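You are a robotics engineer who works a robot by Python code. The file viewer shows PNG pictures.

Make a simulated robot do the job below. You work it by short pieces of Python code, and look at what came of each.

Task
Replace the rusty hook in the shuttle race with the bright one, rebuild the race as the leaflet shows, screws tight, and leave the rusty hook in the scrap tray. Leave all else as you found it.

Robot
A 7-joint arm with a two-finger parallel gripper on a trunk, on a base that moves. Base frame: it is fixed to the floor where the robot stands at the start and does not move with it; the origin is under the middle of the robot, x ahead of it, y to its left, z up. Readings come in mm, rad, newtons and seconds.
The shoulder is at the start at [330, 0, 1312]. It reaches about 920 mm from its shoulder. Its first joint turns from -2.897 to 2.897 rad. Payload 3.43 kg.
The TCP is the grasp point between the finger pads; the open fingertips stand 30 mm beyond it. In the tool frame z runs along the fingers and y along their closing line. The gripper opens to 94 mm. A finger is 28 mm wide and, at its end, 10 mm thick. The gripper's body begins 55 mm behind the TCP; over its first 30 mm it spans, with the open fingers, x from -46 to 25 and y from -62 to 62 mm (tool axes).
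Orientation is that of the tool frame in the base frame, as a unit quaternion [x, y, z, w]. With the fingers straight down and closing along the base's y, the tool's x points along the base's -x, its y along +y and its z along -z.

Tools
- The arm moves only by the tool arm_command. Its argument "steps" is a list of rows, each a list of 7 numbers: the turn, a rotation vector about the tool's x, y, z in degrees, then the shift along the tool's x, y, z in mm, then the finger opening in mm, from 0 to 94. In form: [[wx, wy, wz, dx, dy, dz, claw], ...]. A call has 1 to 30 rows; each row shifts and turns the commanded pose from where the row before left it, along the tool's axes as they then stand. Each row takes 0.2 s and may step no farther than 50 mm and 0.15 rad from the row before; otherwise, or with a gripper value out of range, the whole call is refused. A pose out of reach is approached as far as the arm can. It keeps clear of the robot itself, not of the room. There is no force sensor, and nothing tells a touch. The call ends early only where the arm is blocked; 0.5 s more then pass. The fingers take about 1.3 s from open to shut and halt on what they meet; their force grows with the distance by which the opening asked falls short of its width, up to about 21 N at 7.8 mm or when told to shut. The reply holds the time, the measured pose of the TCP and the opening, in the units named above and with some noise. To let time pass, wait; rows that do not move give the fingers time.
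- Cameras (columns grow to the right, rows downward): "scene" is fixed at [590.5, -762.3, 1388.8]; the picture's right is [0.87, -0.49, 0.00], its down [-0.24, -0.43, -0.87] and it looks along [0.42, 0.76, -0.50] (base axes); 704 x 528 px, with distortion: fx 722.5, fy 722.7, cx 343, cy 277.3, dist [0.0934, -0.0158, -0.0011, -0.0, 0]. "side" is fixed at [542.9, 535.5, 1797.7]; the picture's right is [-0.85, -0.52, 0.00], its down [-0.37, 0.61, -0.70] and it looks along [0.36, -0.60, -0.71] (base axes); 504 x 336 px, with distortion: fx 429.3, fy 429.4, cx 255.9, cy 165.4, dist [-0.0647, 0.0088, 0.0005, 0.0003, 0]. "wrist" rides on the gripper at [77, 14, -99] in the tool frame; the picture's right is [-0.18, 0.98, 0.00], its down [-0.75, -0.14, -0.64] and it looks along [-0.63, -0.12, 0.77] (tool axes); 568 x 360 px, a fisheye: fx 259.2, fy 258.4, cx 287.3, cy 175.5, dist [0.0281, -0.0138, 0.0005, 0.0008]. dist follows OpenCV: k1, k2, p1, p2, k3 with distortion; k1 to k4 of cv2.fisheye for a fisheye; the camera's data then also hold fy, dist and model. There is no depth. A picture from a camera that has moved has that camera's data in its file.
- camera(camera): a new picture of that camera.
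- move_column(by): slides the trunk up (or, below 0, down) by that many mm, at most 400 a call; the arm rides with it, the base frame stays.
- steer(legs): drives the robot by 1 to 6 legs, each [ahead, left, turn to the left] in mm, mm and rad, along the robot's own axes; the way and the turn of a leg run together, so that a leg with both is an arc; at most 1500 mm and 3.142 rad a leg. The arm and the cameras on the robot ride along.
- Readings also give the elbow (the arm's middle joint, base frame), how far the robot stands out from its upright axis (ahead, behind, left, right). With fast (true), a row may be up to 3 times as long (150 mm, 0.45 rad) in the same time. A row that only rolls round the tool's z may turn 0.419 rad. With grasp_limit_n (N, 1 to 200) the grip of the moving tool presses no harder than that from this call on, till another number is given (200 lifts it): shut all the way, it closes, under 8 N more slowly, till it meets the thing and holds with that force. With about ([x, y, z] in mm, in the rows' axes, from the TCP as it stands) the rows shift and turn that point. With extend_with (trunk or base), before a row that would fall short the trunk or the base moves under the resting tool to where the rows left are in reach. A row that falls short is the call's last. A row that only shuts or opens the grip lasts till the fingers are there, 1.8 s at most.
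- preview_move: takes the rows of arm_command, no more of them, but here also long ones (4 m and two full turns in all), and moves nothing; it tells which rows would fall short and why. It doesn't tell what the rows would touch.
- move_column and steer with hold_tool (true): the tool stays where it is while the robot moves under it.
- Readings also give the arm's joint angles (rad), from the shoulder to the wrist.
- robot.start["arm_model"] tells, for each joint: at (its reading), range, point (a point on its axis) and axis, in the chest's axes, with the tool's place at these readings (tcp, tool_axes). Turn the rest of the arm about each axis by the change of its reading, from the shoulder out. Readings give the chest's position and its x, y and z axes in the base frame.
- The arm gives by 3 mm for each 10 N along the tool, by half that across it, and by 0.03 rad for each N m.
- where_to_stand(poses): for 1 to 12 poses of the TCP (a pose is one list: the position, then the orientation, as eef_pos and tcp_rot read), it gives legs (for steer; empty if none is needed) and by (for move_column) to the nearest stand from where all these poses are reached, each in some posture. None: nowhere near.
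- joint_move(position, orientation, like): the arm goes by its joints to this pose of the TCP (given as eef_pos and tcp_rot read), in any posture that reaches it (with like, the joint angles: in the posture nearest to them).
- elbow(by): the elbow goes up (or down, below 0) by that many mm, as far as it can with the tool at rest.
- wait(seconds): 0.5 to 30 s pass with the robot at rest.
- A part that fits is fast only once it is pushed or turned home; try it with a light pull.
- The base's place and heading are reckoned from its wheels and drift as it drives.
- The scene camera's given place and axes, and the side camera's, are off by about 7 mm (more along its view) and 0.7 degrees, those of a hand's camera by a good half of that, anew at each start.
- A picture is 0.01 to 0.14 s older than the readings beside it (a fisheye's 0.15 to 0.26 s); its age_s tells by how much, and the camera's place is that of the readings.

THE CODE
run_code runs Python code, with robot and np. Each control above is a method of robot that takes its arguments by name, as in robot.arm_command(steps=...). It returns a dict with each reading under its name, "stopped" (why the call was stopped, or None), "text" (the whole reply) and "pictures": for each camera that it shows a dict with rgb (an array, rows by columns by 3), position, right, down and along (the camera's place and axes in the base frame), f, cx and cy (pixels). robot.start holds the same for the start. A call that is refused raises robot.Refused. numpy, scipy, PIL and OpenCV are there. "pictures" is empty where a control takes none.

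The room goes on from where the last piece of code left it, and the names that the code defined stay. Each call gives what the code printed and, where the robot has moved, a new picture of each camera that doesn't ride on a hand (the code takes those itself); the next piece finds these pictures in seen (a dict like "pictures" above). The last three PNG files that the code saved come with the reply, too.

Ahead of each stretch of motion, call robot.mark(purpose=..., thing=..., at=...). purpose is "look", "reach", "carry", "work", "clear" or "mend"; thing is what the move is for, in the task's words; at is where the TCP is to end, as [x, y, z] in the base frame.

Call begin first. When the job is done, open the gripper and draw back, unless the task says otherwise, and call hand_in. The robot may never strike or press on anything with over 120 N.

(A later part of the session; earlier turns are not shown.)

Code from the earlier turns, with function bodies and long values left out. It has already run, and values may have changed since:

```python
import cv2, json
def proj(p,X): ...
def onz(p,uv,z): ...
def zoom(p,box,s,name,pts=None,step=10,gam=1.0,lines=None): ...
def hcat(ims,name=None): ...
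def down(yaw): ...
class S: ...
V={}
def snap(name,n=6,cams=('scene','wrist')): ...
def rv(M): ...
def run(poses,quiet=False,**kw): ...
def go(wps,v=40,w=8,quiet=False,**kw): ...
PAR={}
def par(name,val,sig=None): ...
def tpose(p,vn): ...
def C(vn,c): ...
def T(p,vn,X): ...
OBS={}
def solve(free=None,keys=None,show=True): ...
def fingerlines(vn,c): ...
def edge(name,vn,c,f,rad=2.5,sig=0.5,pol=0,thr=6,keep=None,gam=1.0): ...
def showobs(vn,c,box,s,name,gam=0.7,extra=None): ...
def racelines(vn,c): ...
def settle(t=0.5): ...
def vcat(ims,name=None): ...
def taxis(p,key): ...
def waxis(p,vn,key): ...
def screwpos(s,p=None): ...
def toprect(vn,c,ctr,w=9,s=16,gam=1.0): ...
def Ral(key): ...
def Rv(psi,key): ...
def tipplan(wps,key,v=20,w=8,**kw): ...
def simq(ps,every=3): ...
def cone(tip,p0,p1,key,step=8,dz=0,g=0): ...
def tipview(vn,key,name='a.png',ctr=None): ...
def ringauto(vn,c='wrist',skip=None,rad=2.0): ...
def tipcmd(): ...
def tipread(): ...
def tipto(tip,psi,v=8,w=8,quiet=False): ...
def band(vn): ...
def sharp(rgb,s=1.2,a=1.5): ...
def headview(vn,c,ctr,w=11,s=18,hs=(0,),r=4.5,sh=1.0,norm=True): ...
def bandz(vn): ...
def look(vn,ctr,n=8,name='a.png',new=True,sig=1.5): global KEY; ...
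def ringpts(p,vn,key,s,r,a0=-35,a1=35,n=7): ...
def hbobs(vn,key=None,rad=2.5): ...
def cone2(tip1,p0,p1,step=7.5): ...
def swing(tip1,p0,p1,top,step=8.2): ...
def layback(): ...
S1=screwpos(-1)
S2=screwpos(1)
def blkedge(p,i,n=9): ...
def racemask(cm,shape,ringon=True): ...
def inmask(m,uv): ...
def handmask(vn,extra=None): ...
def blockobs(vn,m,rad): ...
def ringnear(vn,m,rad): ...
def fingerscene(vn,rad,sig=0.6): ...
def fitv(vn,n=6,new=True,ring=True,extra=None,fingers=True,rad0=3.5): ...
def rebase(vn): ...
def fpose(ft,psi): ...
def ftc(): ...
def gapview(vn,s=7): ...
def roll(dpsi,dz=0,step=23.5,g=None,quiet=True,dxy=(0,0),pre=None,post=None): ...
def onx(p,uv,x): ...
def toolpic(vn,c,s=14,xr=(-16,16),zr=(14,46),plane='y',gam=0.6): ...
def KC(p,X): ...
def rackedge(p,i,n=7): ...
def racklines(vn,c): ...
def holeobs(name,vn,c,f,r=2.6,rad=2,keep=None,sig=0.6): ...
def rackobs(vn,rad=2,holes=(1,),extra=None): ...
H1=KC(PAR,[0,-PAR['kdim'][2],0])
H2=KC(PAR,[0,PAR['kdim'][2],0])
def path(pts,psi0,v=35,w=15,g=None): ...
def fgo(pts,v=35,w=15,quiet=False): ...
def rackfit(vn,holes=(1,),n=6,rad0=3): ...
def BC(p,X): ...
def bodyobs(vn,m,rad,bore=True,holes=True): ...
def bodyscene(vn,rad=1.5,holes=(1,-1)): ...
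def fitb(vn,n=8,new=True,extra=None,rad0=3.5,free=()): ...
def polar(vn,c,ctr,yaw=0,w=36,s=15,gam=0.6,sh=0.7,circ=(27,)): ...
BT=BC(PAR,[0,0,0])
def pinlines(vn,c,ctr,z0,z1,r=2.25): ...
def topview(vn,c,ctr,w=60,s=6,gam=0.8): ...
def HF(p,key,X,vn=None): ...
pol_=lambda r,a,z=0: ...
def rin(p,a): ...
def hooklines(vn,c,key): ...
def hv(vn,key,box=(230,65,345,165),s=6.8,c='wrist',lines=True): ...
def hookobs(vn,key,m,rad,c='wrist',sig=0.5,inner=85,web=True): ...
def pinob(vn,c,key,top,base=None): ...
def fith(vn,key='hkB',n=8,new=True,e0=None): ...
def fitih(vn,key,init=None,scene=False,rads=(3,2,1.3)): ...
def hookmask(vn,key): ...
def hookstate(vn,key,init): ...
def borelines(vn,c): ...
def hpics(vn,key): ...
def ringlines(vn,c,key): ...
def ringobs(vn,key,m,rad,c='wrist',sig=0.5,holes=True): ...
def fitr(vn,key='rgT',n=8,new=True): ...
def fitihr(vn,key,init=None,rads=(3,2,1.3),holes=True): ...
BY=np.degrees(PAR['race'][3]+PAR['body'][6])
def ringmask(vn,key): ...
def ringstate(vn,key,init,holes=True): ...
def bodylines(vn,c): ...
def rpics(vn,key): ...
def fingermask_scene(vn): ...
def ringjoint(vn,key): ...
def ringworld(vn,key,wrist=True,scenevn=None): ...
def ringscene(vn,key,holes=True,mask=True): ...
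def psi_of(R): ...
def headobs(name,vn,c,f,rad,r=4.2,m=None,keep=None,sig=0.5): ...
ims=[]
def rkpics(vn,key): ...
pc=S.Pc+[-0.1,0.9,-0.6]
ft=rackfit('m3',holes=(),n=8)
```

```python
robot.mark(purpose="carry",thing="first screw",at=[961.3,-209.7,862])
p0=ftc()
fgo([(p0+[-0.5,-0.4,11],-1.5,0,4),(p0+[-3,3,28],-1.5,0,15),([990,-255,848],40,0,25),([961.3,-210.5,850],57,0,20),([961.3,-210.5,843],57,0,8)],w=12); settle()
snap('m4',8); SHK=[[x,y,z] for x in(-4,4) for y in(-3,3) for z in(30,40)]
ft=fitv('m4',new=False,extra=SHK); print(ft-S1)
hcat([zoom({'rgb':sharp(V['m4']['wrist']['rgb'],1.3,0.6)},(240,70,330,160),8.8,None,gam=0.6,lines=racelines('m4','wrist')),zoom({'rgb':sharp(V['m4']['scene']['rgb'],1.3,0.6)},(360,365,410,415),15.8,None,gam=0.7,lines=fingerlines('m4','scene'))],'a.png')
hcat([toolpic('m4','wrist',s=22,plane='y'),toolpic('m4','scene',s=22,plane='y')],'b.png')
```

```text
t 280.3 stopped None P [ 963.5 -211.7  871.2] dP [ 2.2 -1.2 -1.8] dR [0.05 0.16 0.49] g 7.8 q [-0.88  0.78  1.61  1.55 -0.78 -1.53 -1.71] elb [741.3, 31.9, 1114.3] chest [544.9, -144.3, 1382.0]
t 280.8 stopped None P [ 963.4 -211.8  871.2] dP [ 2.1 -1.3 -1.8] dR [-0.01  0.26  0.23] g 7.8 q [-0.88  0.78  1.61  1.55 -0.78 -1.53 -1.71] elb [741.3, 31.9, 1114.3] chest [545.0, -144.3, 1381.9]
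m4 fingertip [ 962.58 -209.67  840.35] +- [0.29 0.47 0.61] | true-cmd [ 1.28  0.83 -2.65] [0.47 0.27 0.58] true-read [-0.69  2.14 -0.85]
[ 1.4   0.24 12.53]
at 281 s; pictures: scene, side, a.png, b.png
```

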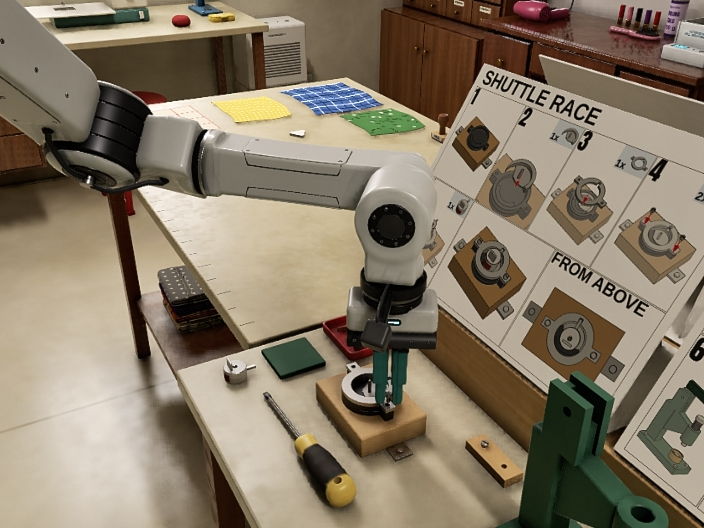

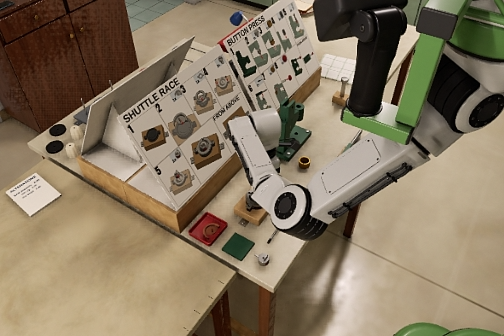

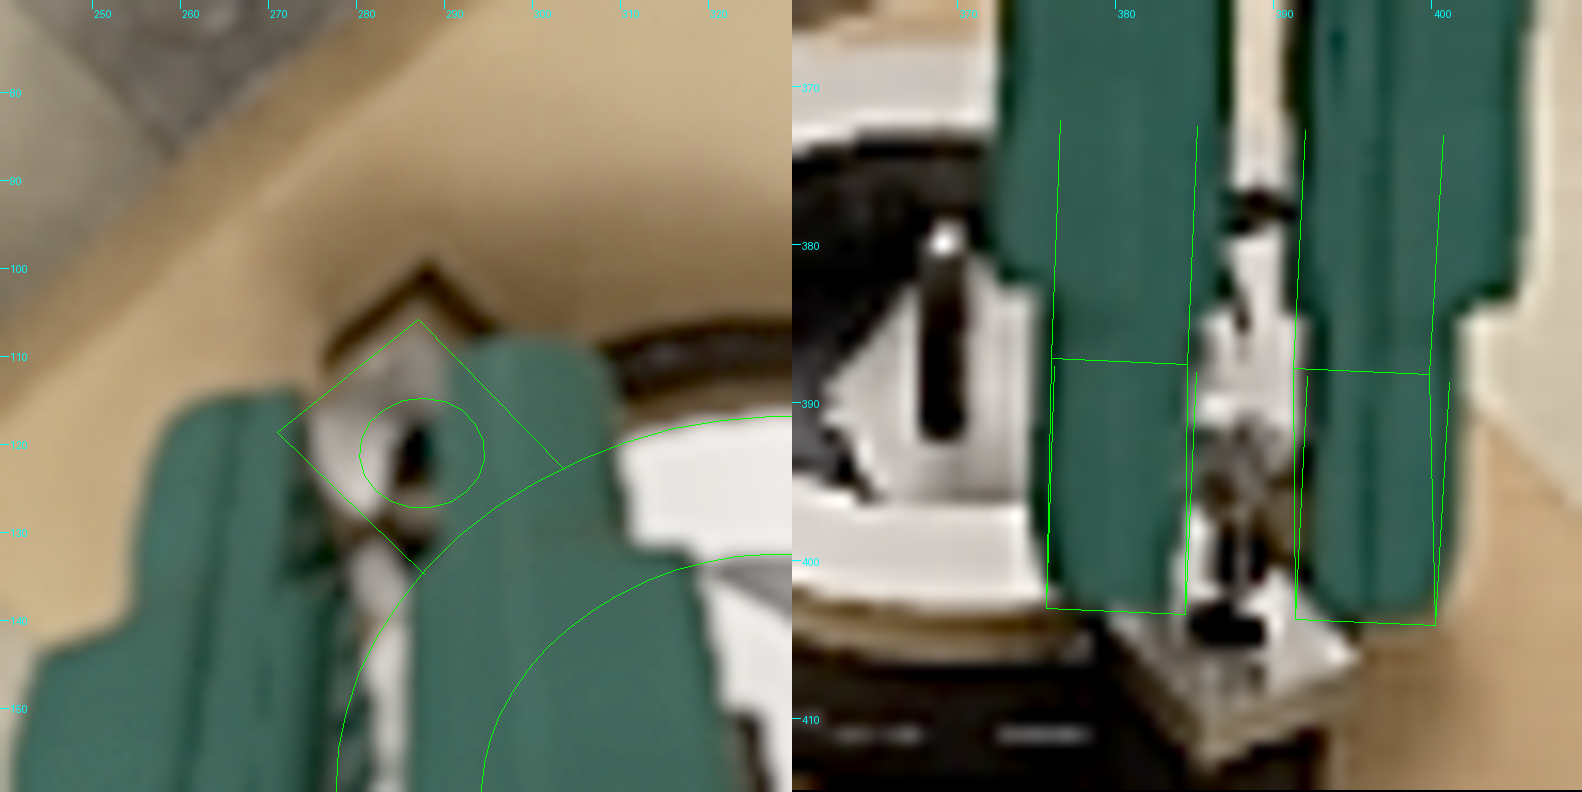

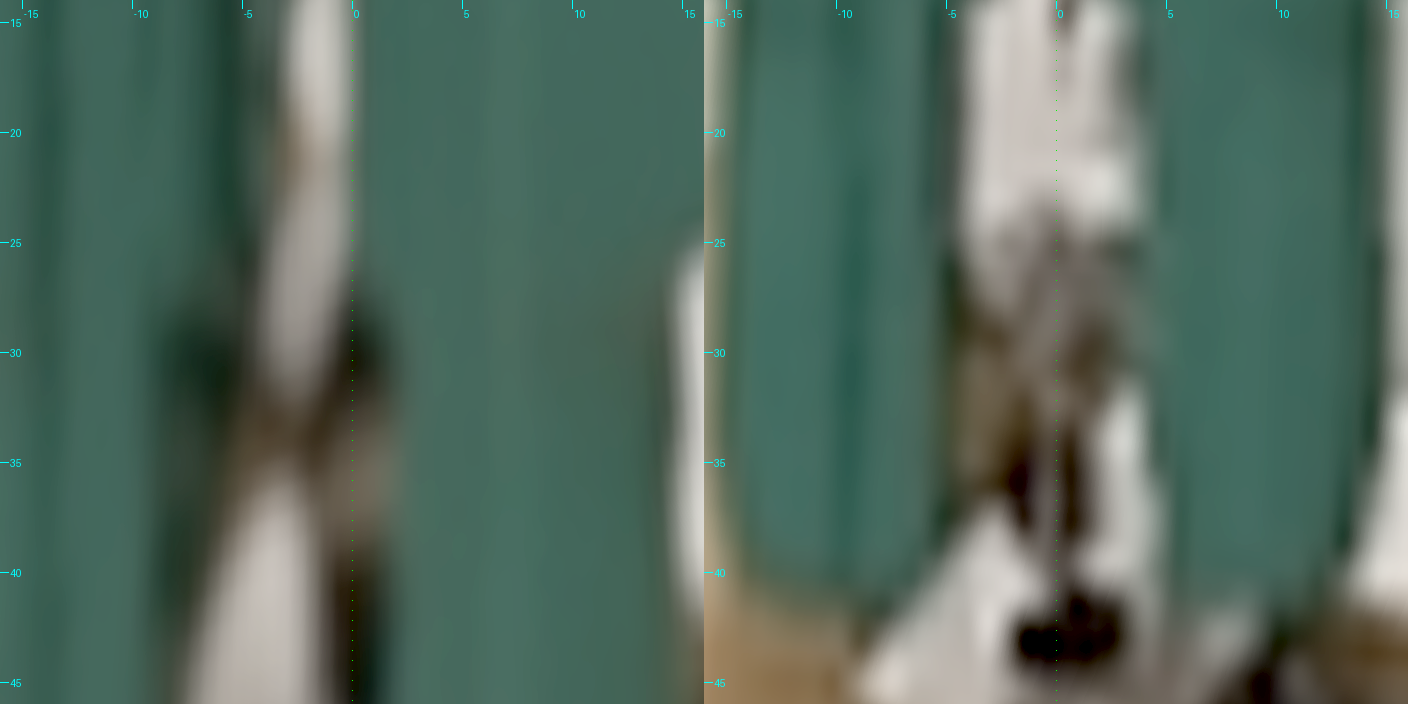

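```python
def scenehand(vn,extra=None):
    cm=C(vn,'scene'); m=fingermask_scene(vn); g=V[vn]['g']/2
    for X in ([[x,y,z] for x in(-48,27) for y in(-64,64) for z in(-53,-110)],[[x,y,z] for x in(55,100) for y in(-10,38) for z in(-82,-125)]): cv2.fillConvexPoly(m,cv2.convexHull(proj(cm,T(PAR,vn,X)).round().astype(np.int32)),1)
    if extra is not None: cv2.fillConvexPoly(m,cv2.convexHull(proj(cm,T(PAR,vn,extra)).round().astype(np.int32)),1)
    return m
par('rgW',list(BT+[0.23,0.02,5.2])+[np.radians(.3),0,np.radians(BY+0.25)],[.4,.4,.05,.001,.001,.008])
SCREWS=set()
def discmask(vn,c,m,pts):
    cm=C(vn,c)
    for X in pts: cv2.fillConvexPoly(m,cv2.convexHull(proj(cm,X).round().astype(np.int32)),1)
    return m
TH1,TH2=BC(PAR,[0,-40.44,5.2]),BC(PAR,[0,40.44,5.2]); print(TH1,TH2,S1,S2)
def fitq(vn,new=True,n=8,extra=None,free=True,rad0=3.0,e0=None,quiet=False):
    if new: snap(vn,n)
    par('e_'+vn,np.zeros(6),[2,2,2,.004,.004,.004]); PAR['e_'+vn][:3]=V[vn]['Pc']+S.off-V[vn]['P'] if e0 is None else e0
    for k in [k for k in OBS if k[1]==vn]: del OBS[k]
    key='rgW_'+vn; par(key,PAR['rgW'],[.4,.4,.05,.001,.001,.008] if free else [.02,.02,.02,.0002,.0002,.0005])
    sc=[np.r_[pol_(5,np.arange(0,360,30.),0),pol_(5,np.arange(0,360,30.),9)]+(TH1,TH2)[i-1] for i in SCREWS]
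    for rad in (rad0+1,rad0,2,1.4):
        m=discmask(vn,'wrist',handmask(vn,extra),sc); ms=discmask(vn,'scene',scenehand(vn,extra),sc)
        ringobs(vn,key,m,rad); ringobs(vn,key,ms,min(rad,1.4),'scene'); blockobs(vn,m,rad); fingerscene(vn,min(rad,2))
        solve(['e_'+vn,key],[k for k in OBS if k[1]==vn],show=False)
    PAR['rgW']=PAR[key].copy()
    P,R=tpose(PAR,vn); ft=P+R@[0,0,30.]; S.off=ft-(V[vn]['Pc']+V[vn]['Rc']@[0,0,30.]); i=int(np.linalg.norm(ft-TH2)<np.linalg.norm(ft-TH1)); Hh=(TH1,TH2)[i]
    print(vn,'ft rel thread',i+1,ft-Hh,'+-',S.sd['e_'+vn][:3],'| true-cmd',S.off,np.degrees(rv(R@V[vn]['Rc'].T)),'true-read',P-V[vn]['P'])
    print('   ring holes rel threads',(HF(PAR,key,[[0,-40.44,0]])[0]-TH1)[:2],(HF(PAR,key,[[0,40.44,0]])[0]-TH2)[:2]); return ft
ft=fitq('m4',new=False,extra=SHK)
def shanklines(vn,c,x0=0.6,z0=30.8,L=8): return [proj(C(vn,c),T(PAR,vn,pol_(r,np.arange(0,361,20.),z)+[x0,0,0])) for r,z in((4.2,z0-4.2),(4.2,z0),(2,z0+L))]
def qpics(vn,H,ln=True,x0=0.6):
    u=proj(C(vn,'scene'),H+[0,0,6])[0].round().astype(int); key='rgW_'+vn
    for nm,l in(('a.png',1),('b.png',0)):
        hcat([zoom({'rgb':sharp(V[vn]['wrist']['rgb'],1.3,0.6)},(255,95,315,155),13.2,None,gam=0.6,lines=ringlines(vn,'wrist',key)+shanklines(vn,'wrist',x0) if l else None),zoom({'rgb':sharp(V[vn]['scene']['rgb'],1.3,0.4)},(u[0]-16,u[1]-16,u[0]+16,u[1]+16),24.7,None,gam=0.7,lines=ringlines(vn,'scene',key)+shanklines(vn,'scene',x0) if l else None)],nm)
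qpics('m4',TH1)
hcat([showobs('m4','wrist',(180,30,440,230),3.5,None),showobs('m4','scene',(335,355,410,425),10,None)],'c.png')
```

```text
[ 961.06 -209.66  828.26] [ 963.57 -128.82  828.26] [ 961.18 -209.91  827.82] [ 963.64 -128.03  827.82]
m4 ft rel thread 1 [ 1.23 -0.88 13.04] +- [0.32 0.54 0.68] | true-cmd [ 0.99 -0.05 -1.7 ] [0.34 0.32 0.32] true-read [-0.94  1.07  0.1 ]
   ring holes rel threads [ 0.74 -0.13] [-0.11 -0.11]
at 281 s; pictures: a.png, b.png, c.png
```

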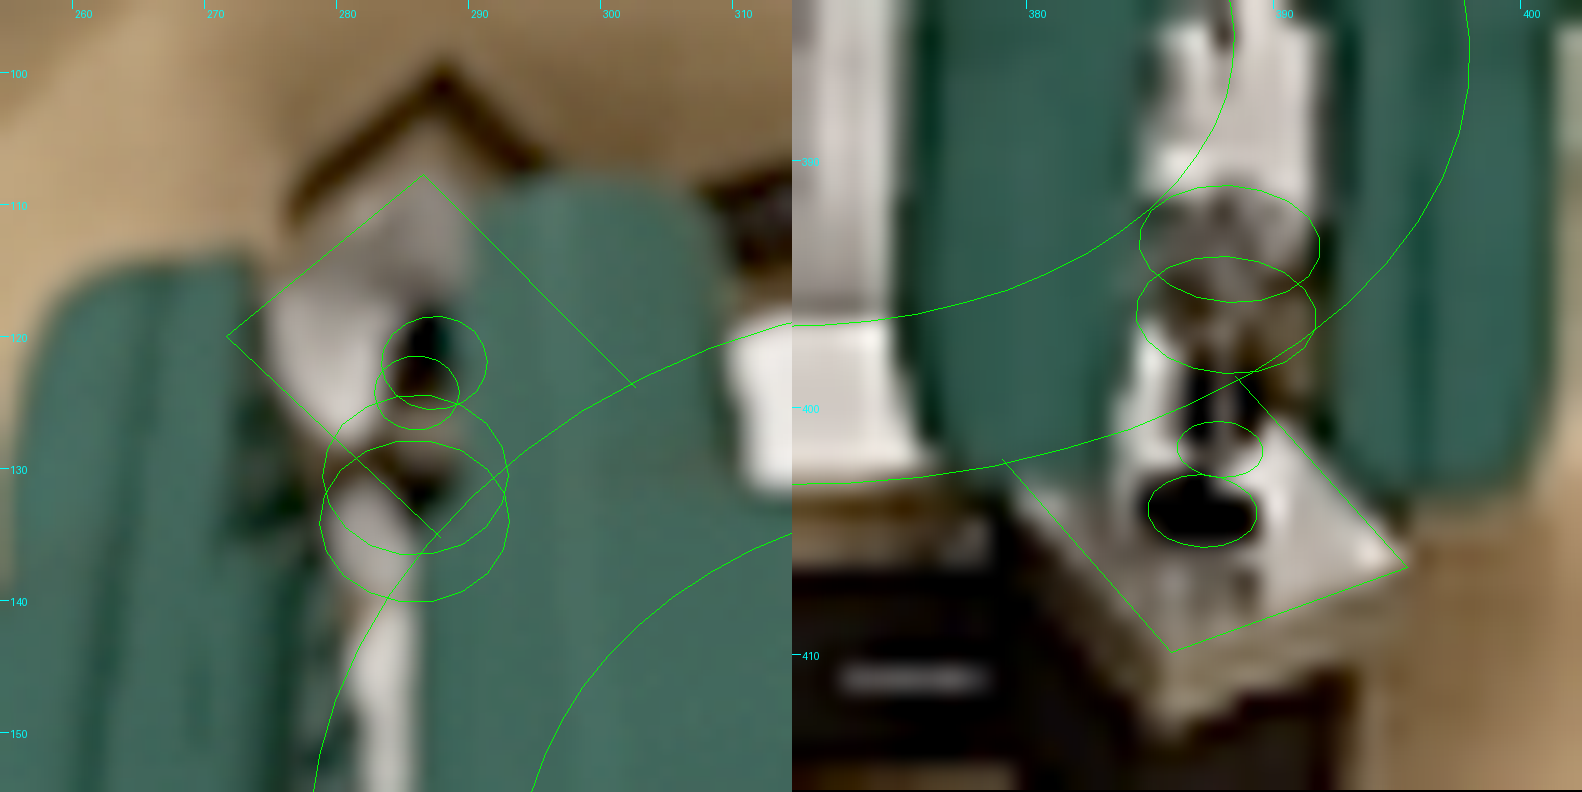

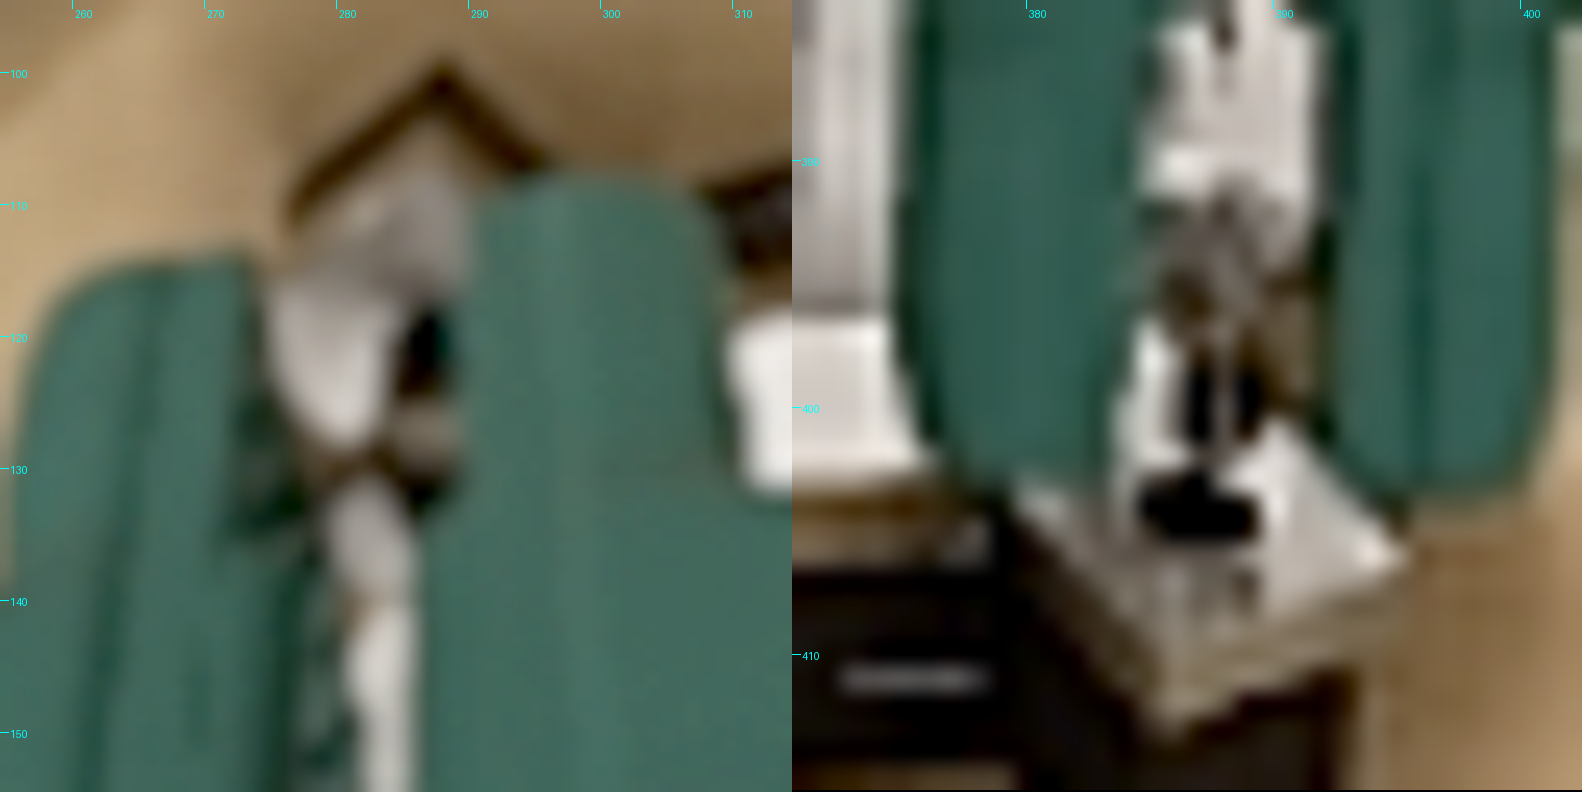

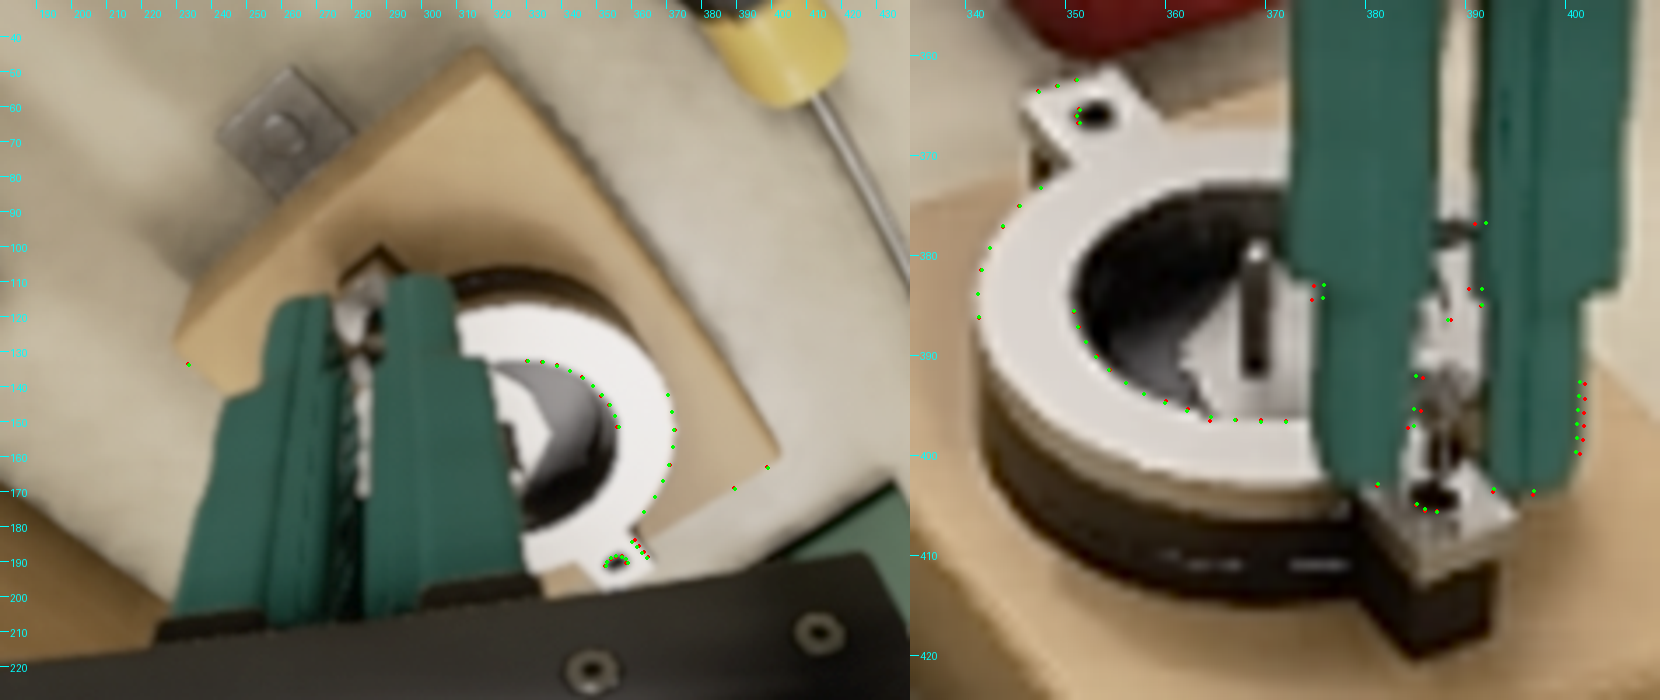

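```python
def blob(vn,c,X,r=3.2):
    cm=C(vn,c); u=proj(cm,X)[0]; g=V[vn][c]['rgb'].astype(float).mean(2)
    for it in range(3):
        yy,xx=np.mgrid[int(u[1])-6:int(u[1])+7,int(u[0])-6:int(u[0])+7]; rr=np.hypot((xx-u[0]),(yy-u[1])/0.66); pt=g[yy,xx]
        bg=np.median(pt[(rr>r)&(rr<r+1.2)]); w=np.clip(bg*0.85-pt,0,None)*(rr<r); u=np.array([(w*xx).sum(),(w*yy).sum()])/w.sum()
    return u
for vn in('h5','h6','b1','b2','b3'):
    print(vn,'body',[(onz(C(vn,'scene'),blob(vn,'scene',H-[0,0,5.2]),BT[2])-H)[:2].round(2) for H in(TH1,TH2)])
for vn in('r6','r8','k10','k11','m1','m2','m3','m4'):
    print(vn,'ring',[(onz(C(vn,'scene'),blob(vn,'scene',H),H[2])-H)[:2].round(2) for H in(TH1,TH2)])
hcat([zoom(V[vn]['scene'],(372,392,400,422),13,None) for vn in('h5','k11','m1','m3')],'a.png')
```

```text
h5 body [array([-0.03,  0.01]), array([0.1 , 0.27])]
h6 body [array([ 0.02, -0.01]), array([0.06, 0.26])]
b1 body [array([-0.04,  0.01]), array([-0.51,  0.36])]
b2 body [array([-0.03, -0.  ]), array([-0.46,  0.33])]
b3 body [array([-0.02,  0.01]), array([-0.45,  0.27])]
r6 ring [array([-0.01, -1.01]), array([ 0.08, -0.57])]
r8 ring [array([-0.01, -1.01]), array([ 0.07, -0.6 ])]
k10 ring [array([ 0.1, -0.9]), array([-0.85,  0.91])]
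k11 ring [array([-0.02, -0.78]), array([-1.29,  1.15])]
m1 ring [array([ 0.45, -0.16]), array([-0.23,  0.4 ])]
m2 ring [array([ 0.45, -0.15]), array([-0.23,  0.39])]
m3 ring [array([ 0.45, -0.16]), array([-0.23,  0.4 ])]
m4 ring [array([-0.08, -0.53]), array([-0.22,  0.45])]
at 281 s; pictures: a.png
```

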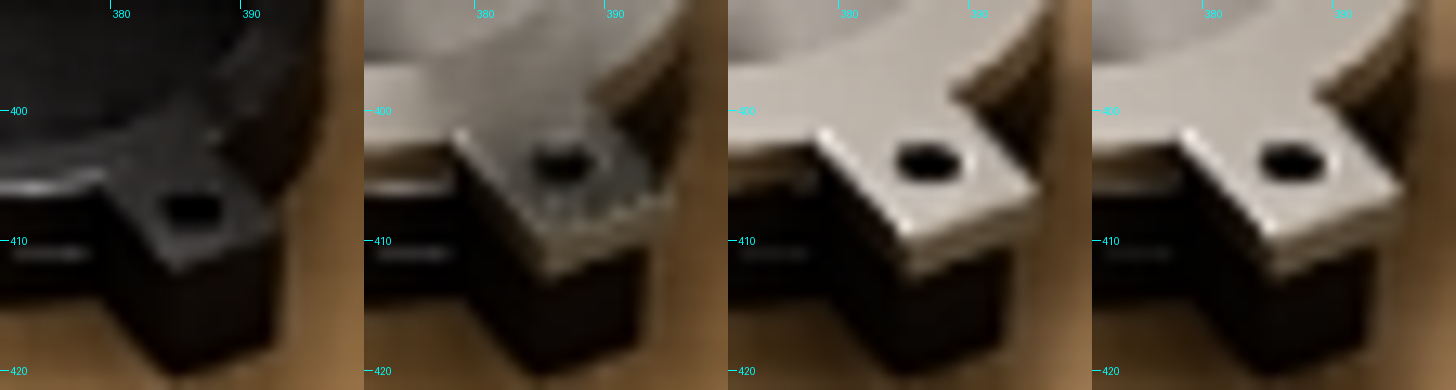

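```python
tg=TH1+[0.3,-0.1,12.0]-down(128)@[0.6,0,0]
d=tg-(ftc()+np.array([0.3,0.7,-2.1])); print(d)
roll(71,dz=d[2],dxy=d[:2],step=18); settle()
ft=fitq('m5',extra=SHK); print('tip rel',T(PAR,'m5',[0.6,0,38.8])-TH1); qpics('m5',TH1)
hcat([showobs('m5','wrist',(140,30,400,230),3.5,None),showobs('m5','scene',(335,355,410,425),10,None)],'c.png')
```

```text
[-0.61  0.51 -0.64]
t 282.6 stopped None P [ 963.  -209.9  870. ] dP [ 2.31  0.09 -2.36] dR [0.05 0.1  0.41] g 7.8 q [-0.92  0.53  1.37  1.59 -0.53 -1.7  -2.74] elb [693.3, -12.9, 1067.4] chest [545.0, -144.4, 1382.6]
m5 ft rel thread 1 [ 0.58  0.25 12.31] +- [0.27 0.47 0.47] | true-cmd [ 0.95  0.58 -1.79] [0.32 0.02 0.01] true-read [-1.35  0.32  0.58]
   ring holes rel threads [ 1.03 -0.15] [-0.38 -0.12]
tip rel [ 0.95 -0.17  3.51]
at 283 s; pictures: scene, side, a.png, b.png, c.png
```

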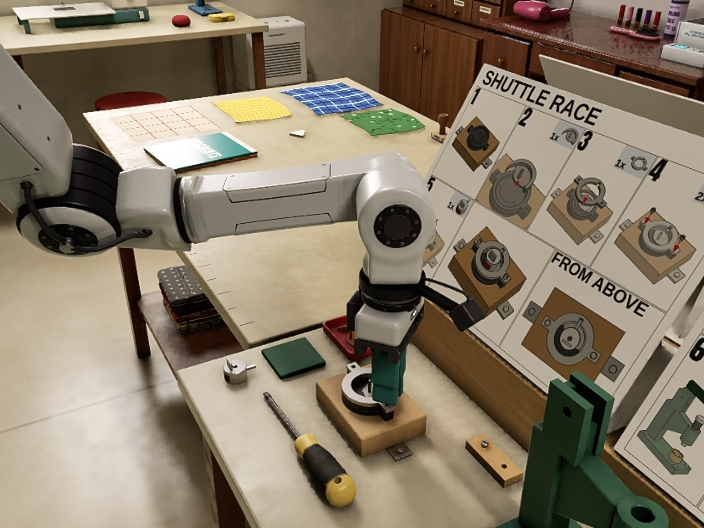

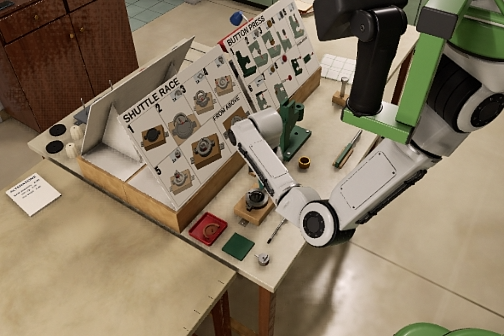

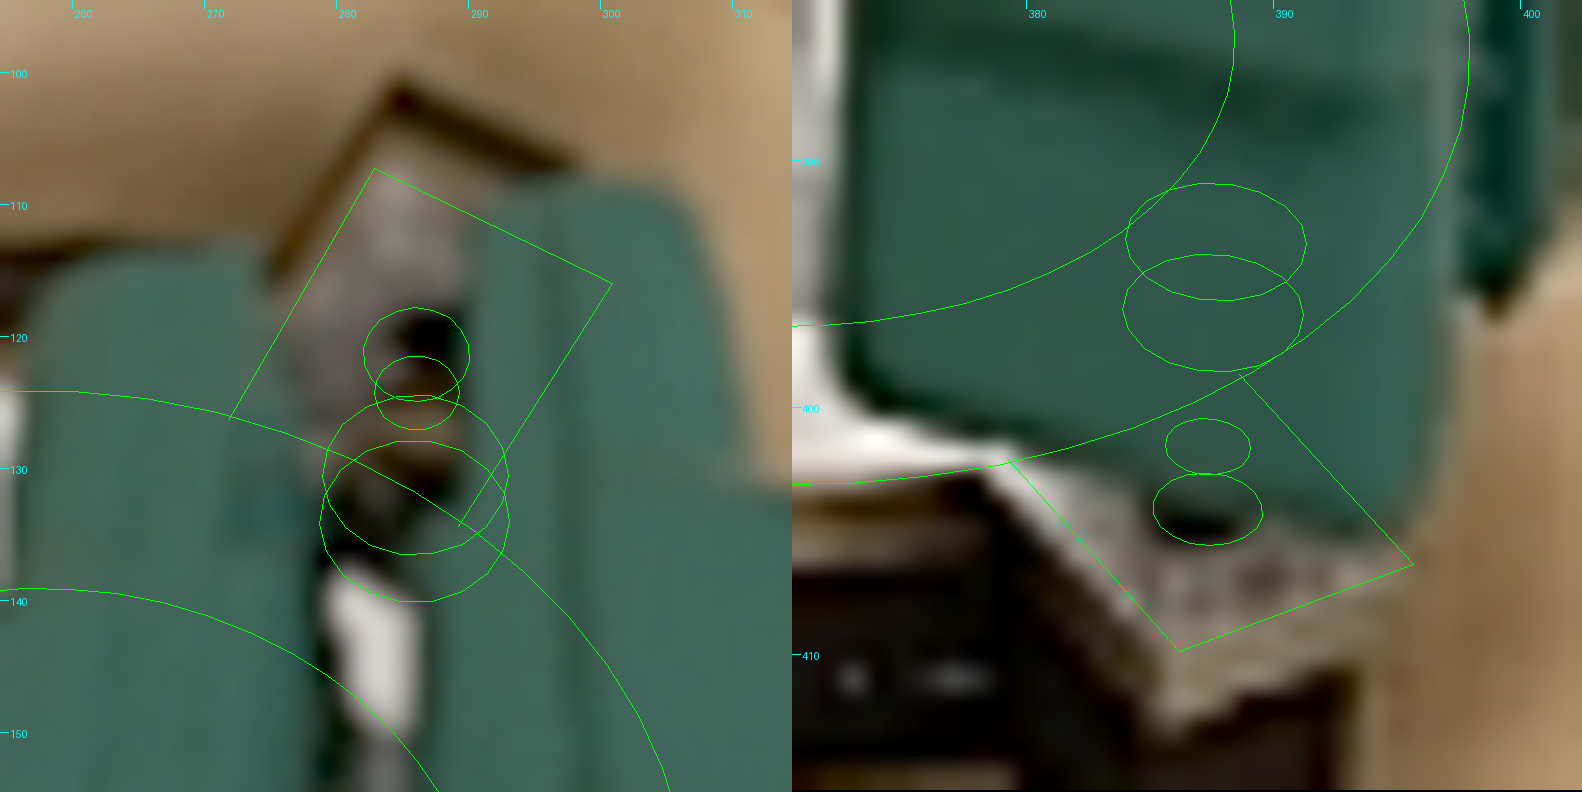

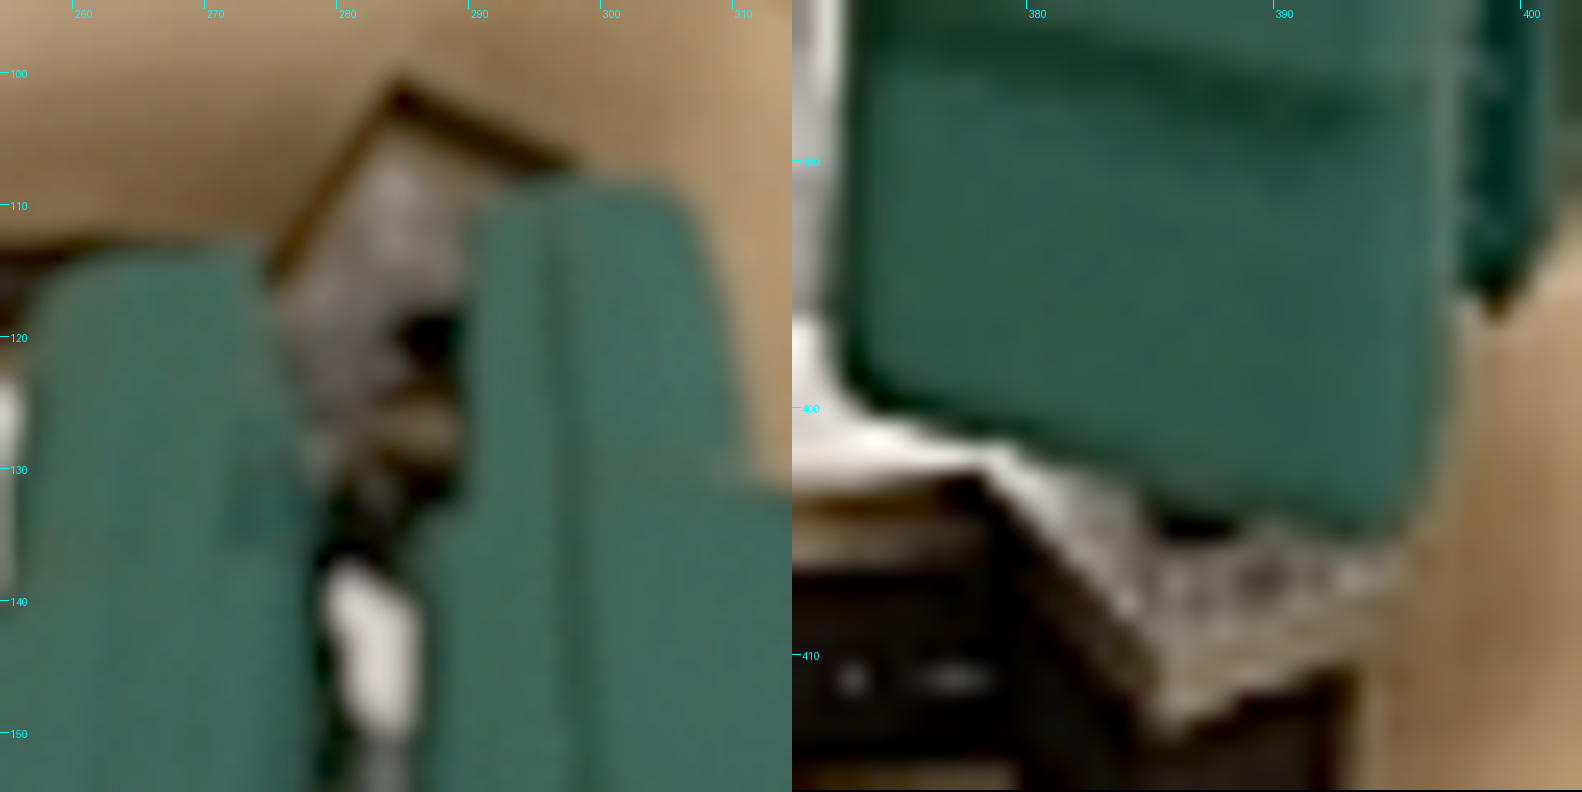

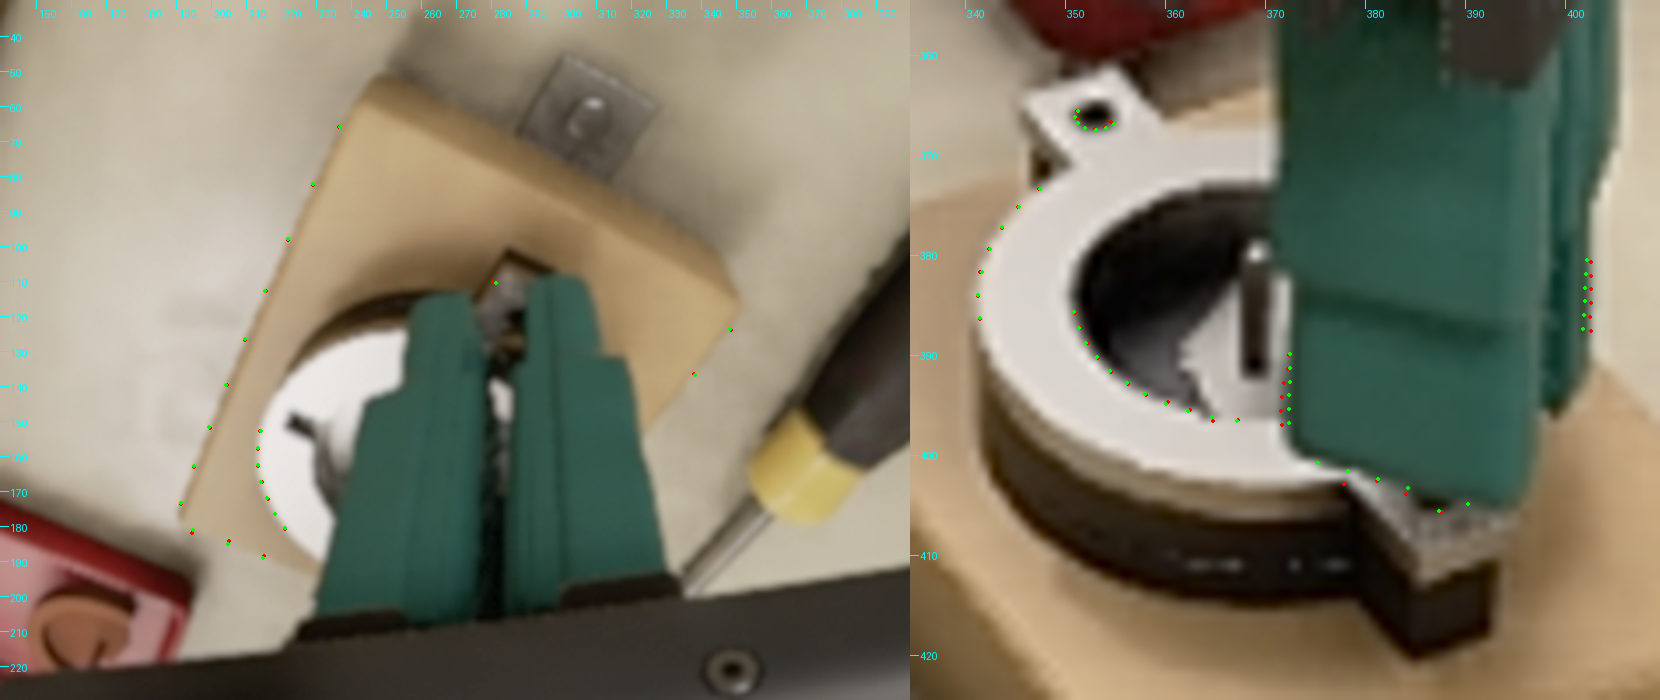

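```python
PAR['rgW']=np.array(list(BT+[0.2,-0.02,5.2])+[np.radians(.2),0,np.radians(BY+0.39)])
ft=fitq('m5',new=False,extra=SHK,free=False); print('tip rel',T(PAR,'m5',[0.6,0,38.8])-TH1); qpics('m5',TH1)
ft=fitq('m4',new=False,extra=SHK,free=False); print('tip rel',T(PAR,'m4',[0.6,0,38.8])-TH1)
for vn in('f13','f11','f9','f7','f5'): 
    P,R=tpose(PAR,vn); print(vn,P+R@[0,0,30.]-TH1,P-V[vn]['P'])
hcat([zoom({'rgb':sharp(V[vn]['wrist']['rgb'],1.3,0.6)},(265,95,305,145),13,None,gam=0.6) for vn in('m5','f13','f14')],'c.png')
```

```text
m5 ft rel thread 1 [ 0.64  0.29 12.35] +- [0.26 0.44 0.48] | true-cmd [ 1.01  0.62 -1.75] [0.26 0.05 0.1 ] true-read [-1.27  0.39  0.62]
   ring holes rel threads [ 0.48 -0.03] [-0.07 -0.01]
tip rel [ 1.01 -0.14  3.55]
m4 ft rel thread 1 [ 1.12 -0.98 13.25] +- [0.27 0.47 0.62] | true-cmd [ 0.88 -0.15 -1.49] [0.33 0.33 0.32] true-read [-1.05  0.98  0.31]
   ring holes rel threads [ 0.48 -0.03] [-0.07 -0.01]
tip rel [ 0.74 -1.44  4.45]
f13 [-0.25  0.01  6.62] [-1.59  1.28  0.48]
f11 [-0.59 -0.02  4.1 ] [-1.5   0.89  0.07]
f9 [ 0.57 -0.92  2.12] [-1.    0.35  0.98]
f7 [0.12 0.36 1.74] [-1.16  0.73 -0.3 ]
f5 [-0.15 -0.26  2.12] [-1.92  1.04  0.58]
at 283 s; pictures: a.png, b.png, c.png
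```

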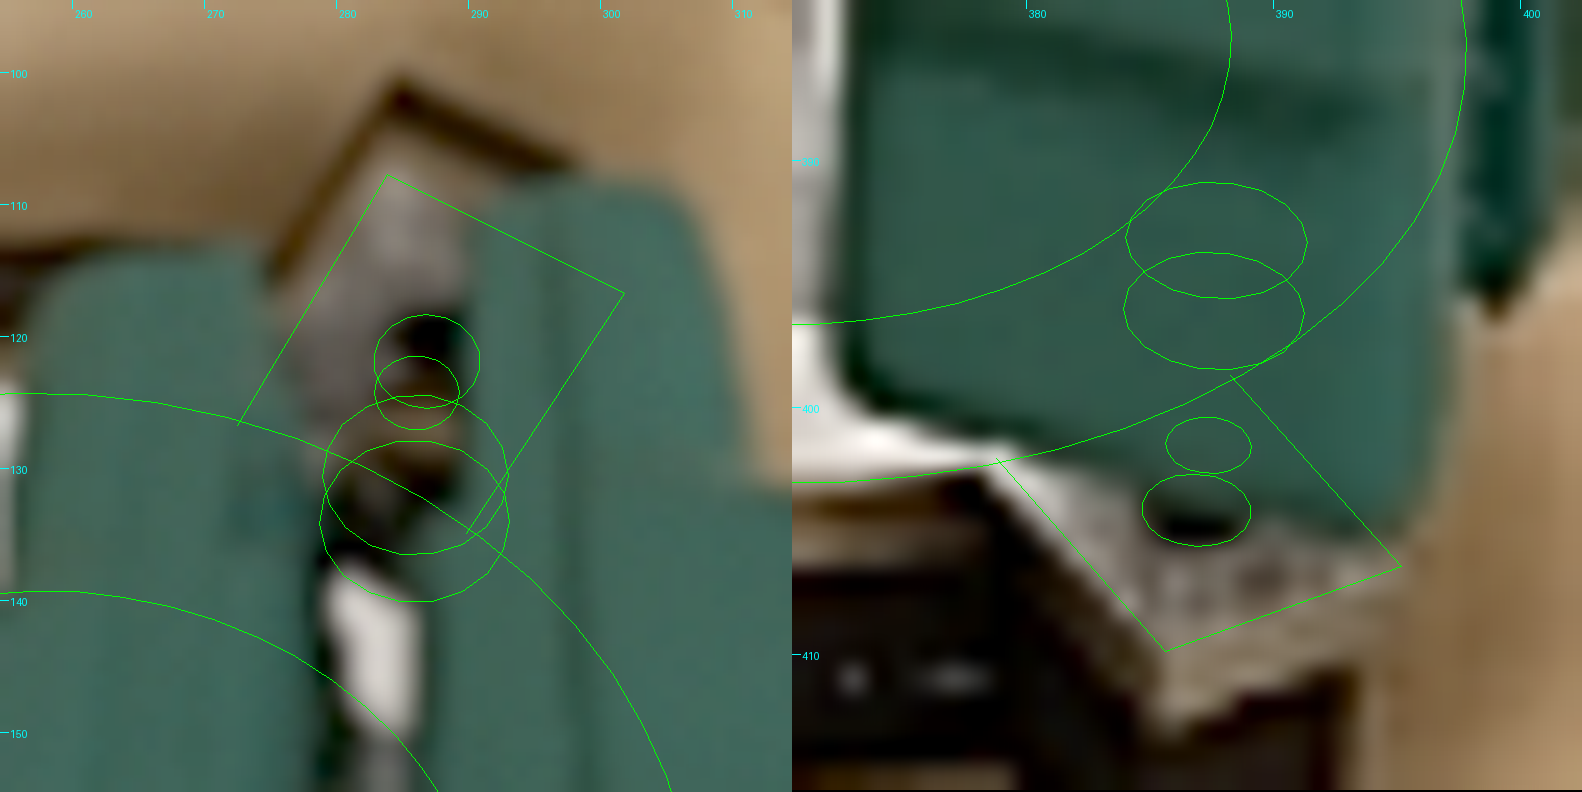

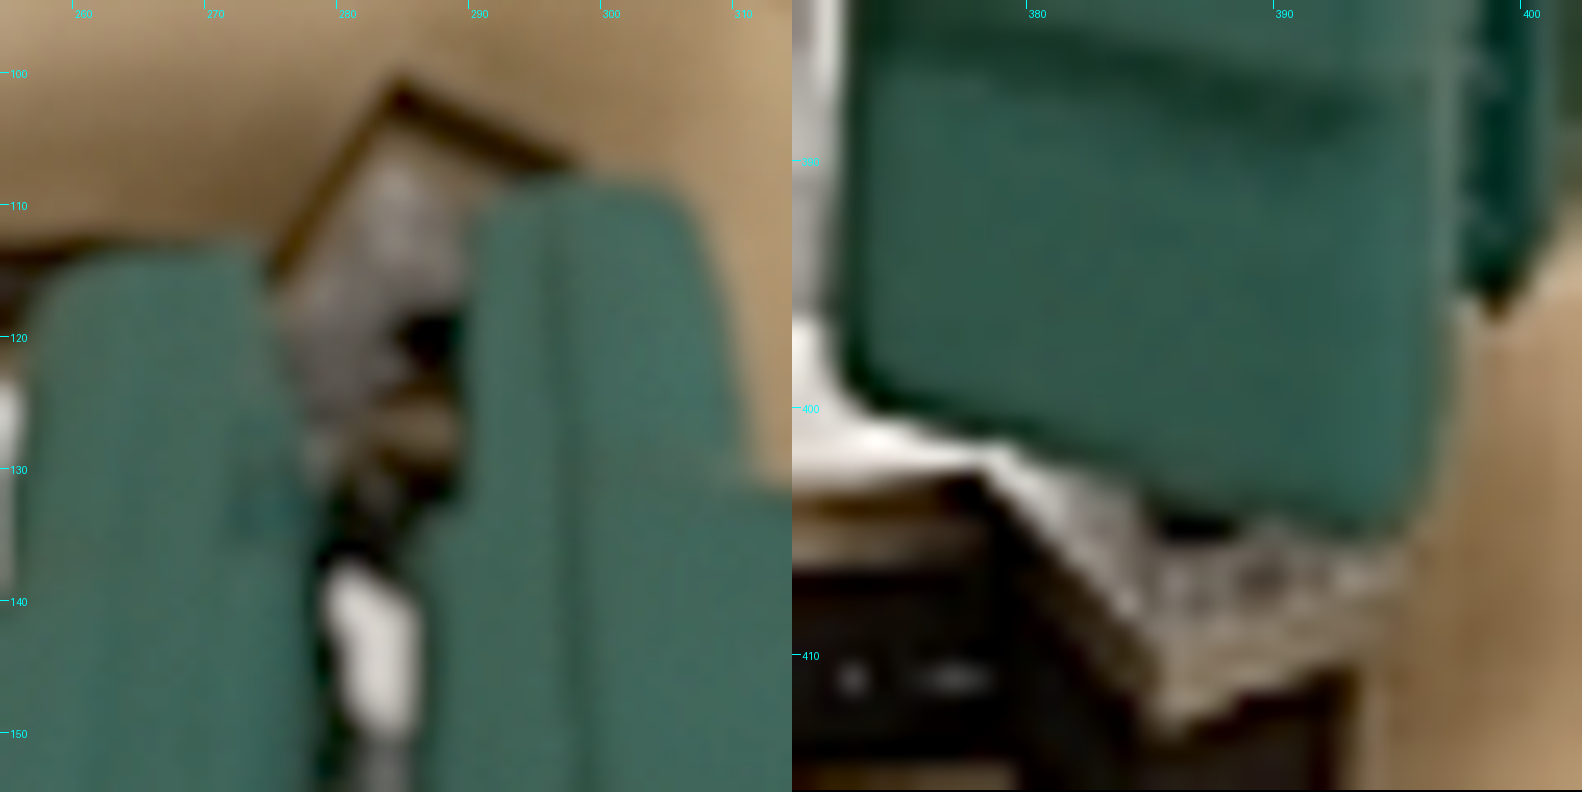

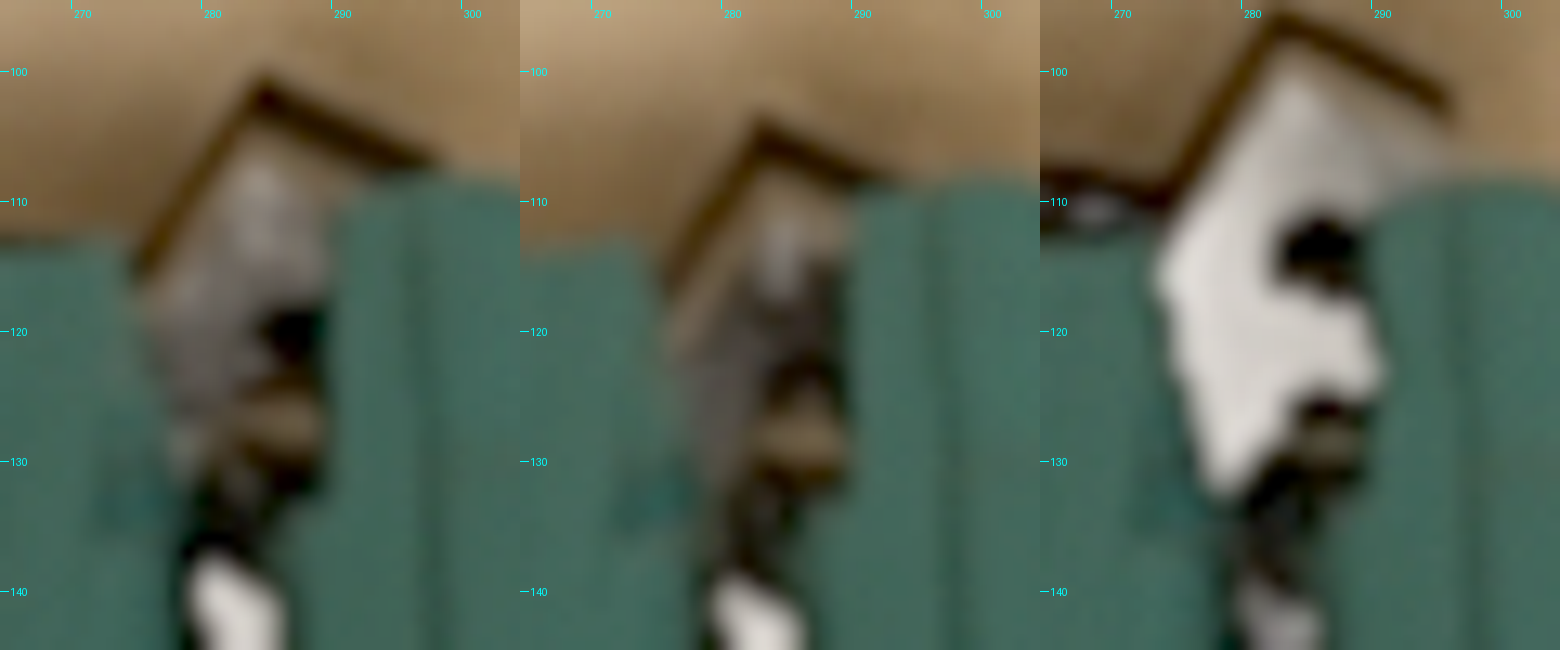

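```python
go([(S.Pc+[-0.6,-0.1,-2.3],None,0,1.5)]); settle()
def chk(vn,H,x0=0.6,**kw):
    ft=fitq(vn,extra=SHK,free=kw.pop('free',False),**kw); print('tip rel',T(PAR,vn,[x0,0,38.8])-H); qpics(vn,H,x0=x0); return ft
ft=chk('m6',TH1)
```

```text
t 283.3 stopped None P [ 961.6 -210.8  870.4] dP [ 1.51 -0.71  0.34] dR [0.05 0.1  0.41] g 7.8 q [-0.92  0.53  1.37  1.6  -0.52 -1.69 -2.74] elb [694.3, -13.2, 1065.9] chest [545.0, -144.4, 1382.6]
t 283.8 stopped None P [ 961.6 -210.9  870.4] dP [ 1.51 -0.81  0.34] dR [0.15 0.05 0.3 ] g 7.8 q [-0.92  0.53  1.37  1.6  -0.52 -1.69 -2.74] elb [694.3, -13.2, 1065.9] chest [545.0, -144.4, 1382.6]
m6 ft rel thread 1 [-0.59 -0.2  10.77] +- [0.26 0.46 0.48] | true-cmd [ 0.38  0.22 -1.03] [ 0.32 -0.01 -0.04] true-read [-1.14  0.86 -1.36]
   ring holes rel threads [ 0.48 -0.03] [-0.07 -0.02]
tip rel [-0.22 -0.63  1.97]
at 284 s; pictures: scene, side, a.png, b.png
```

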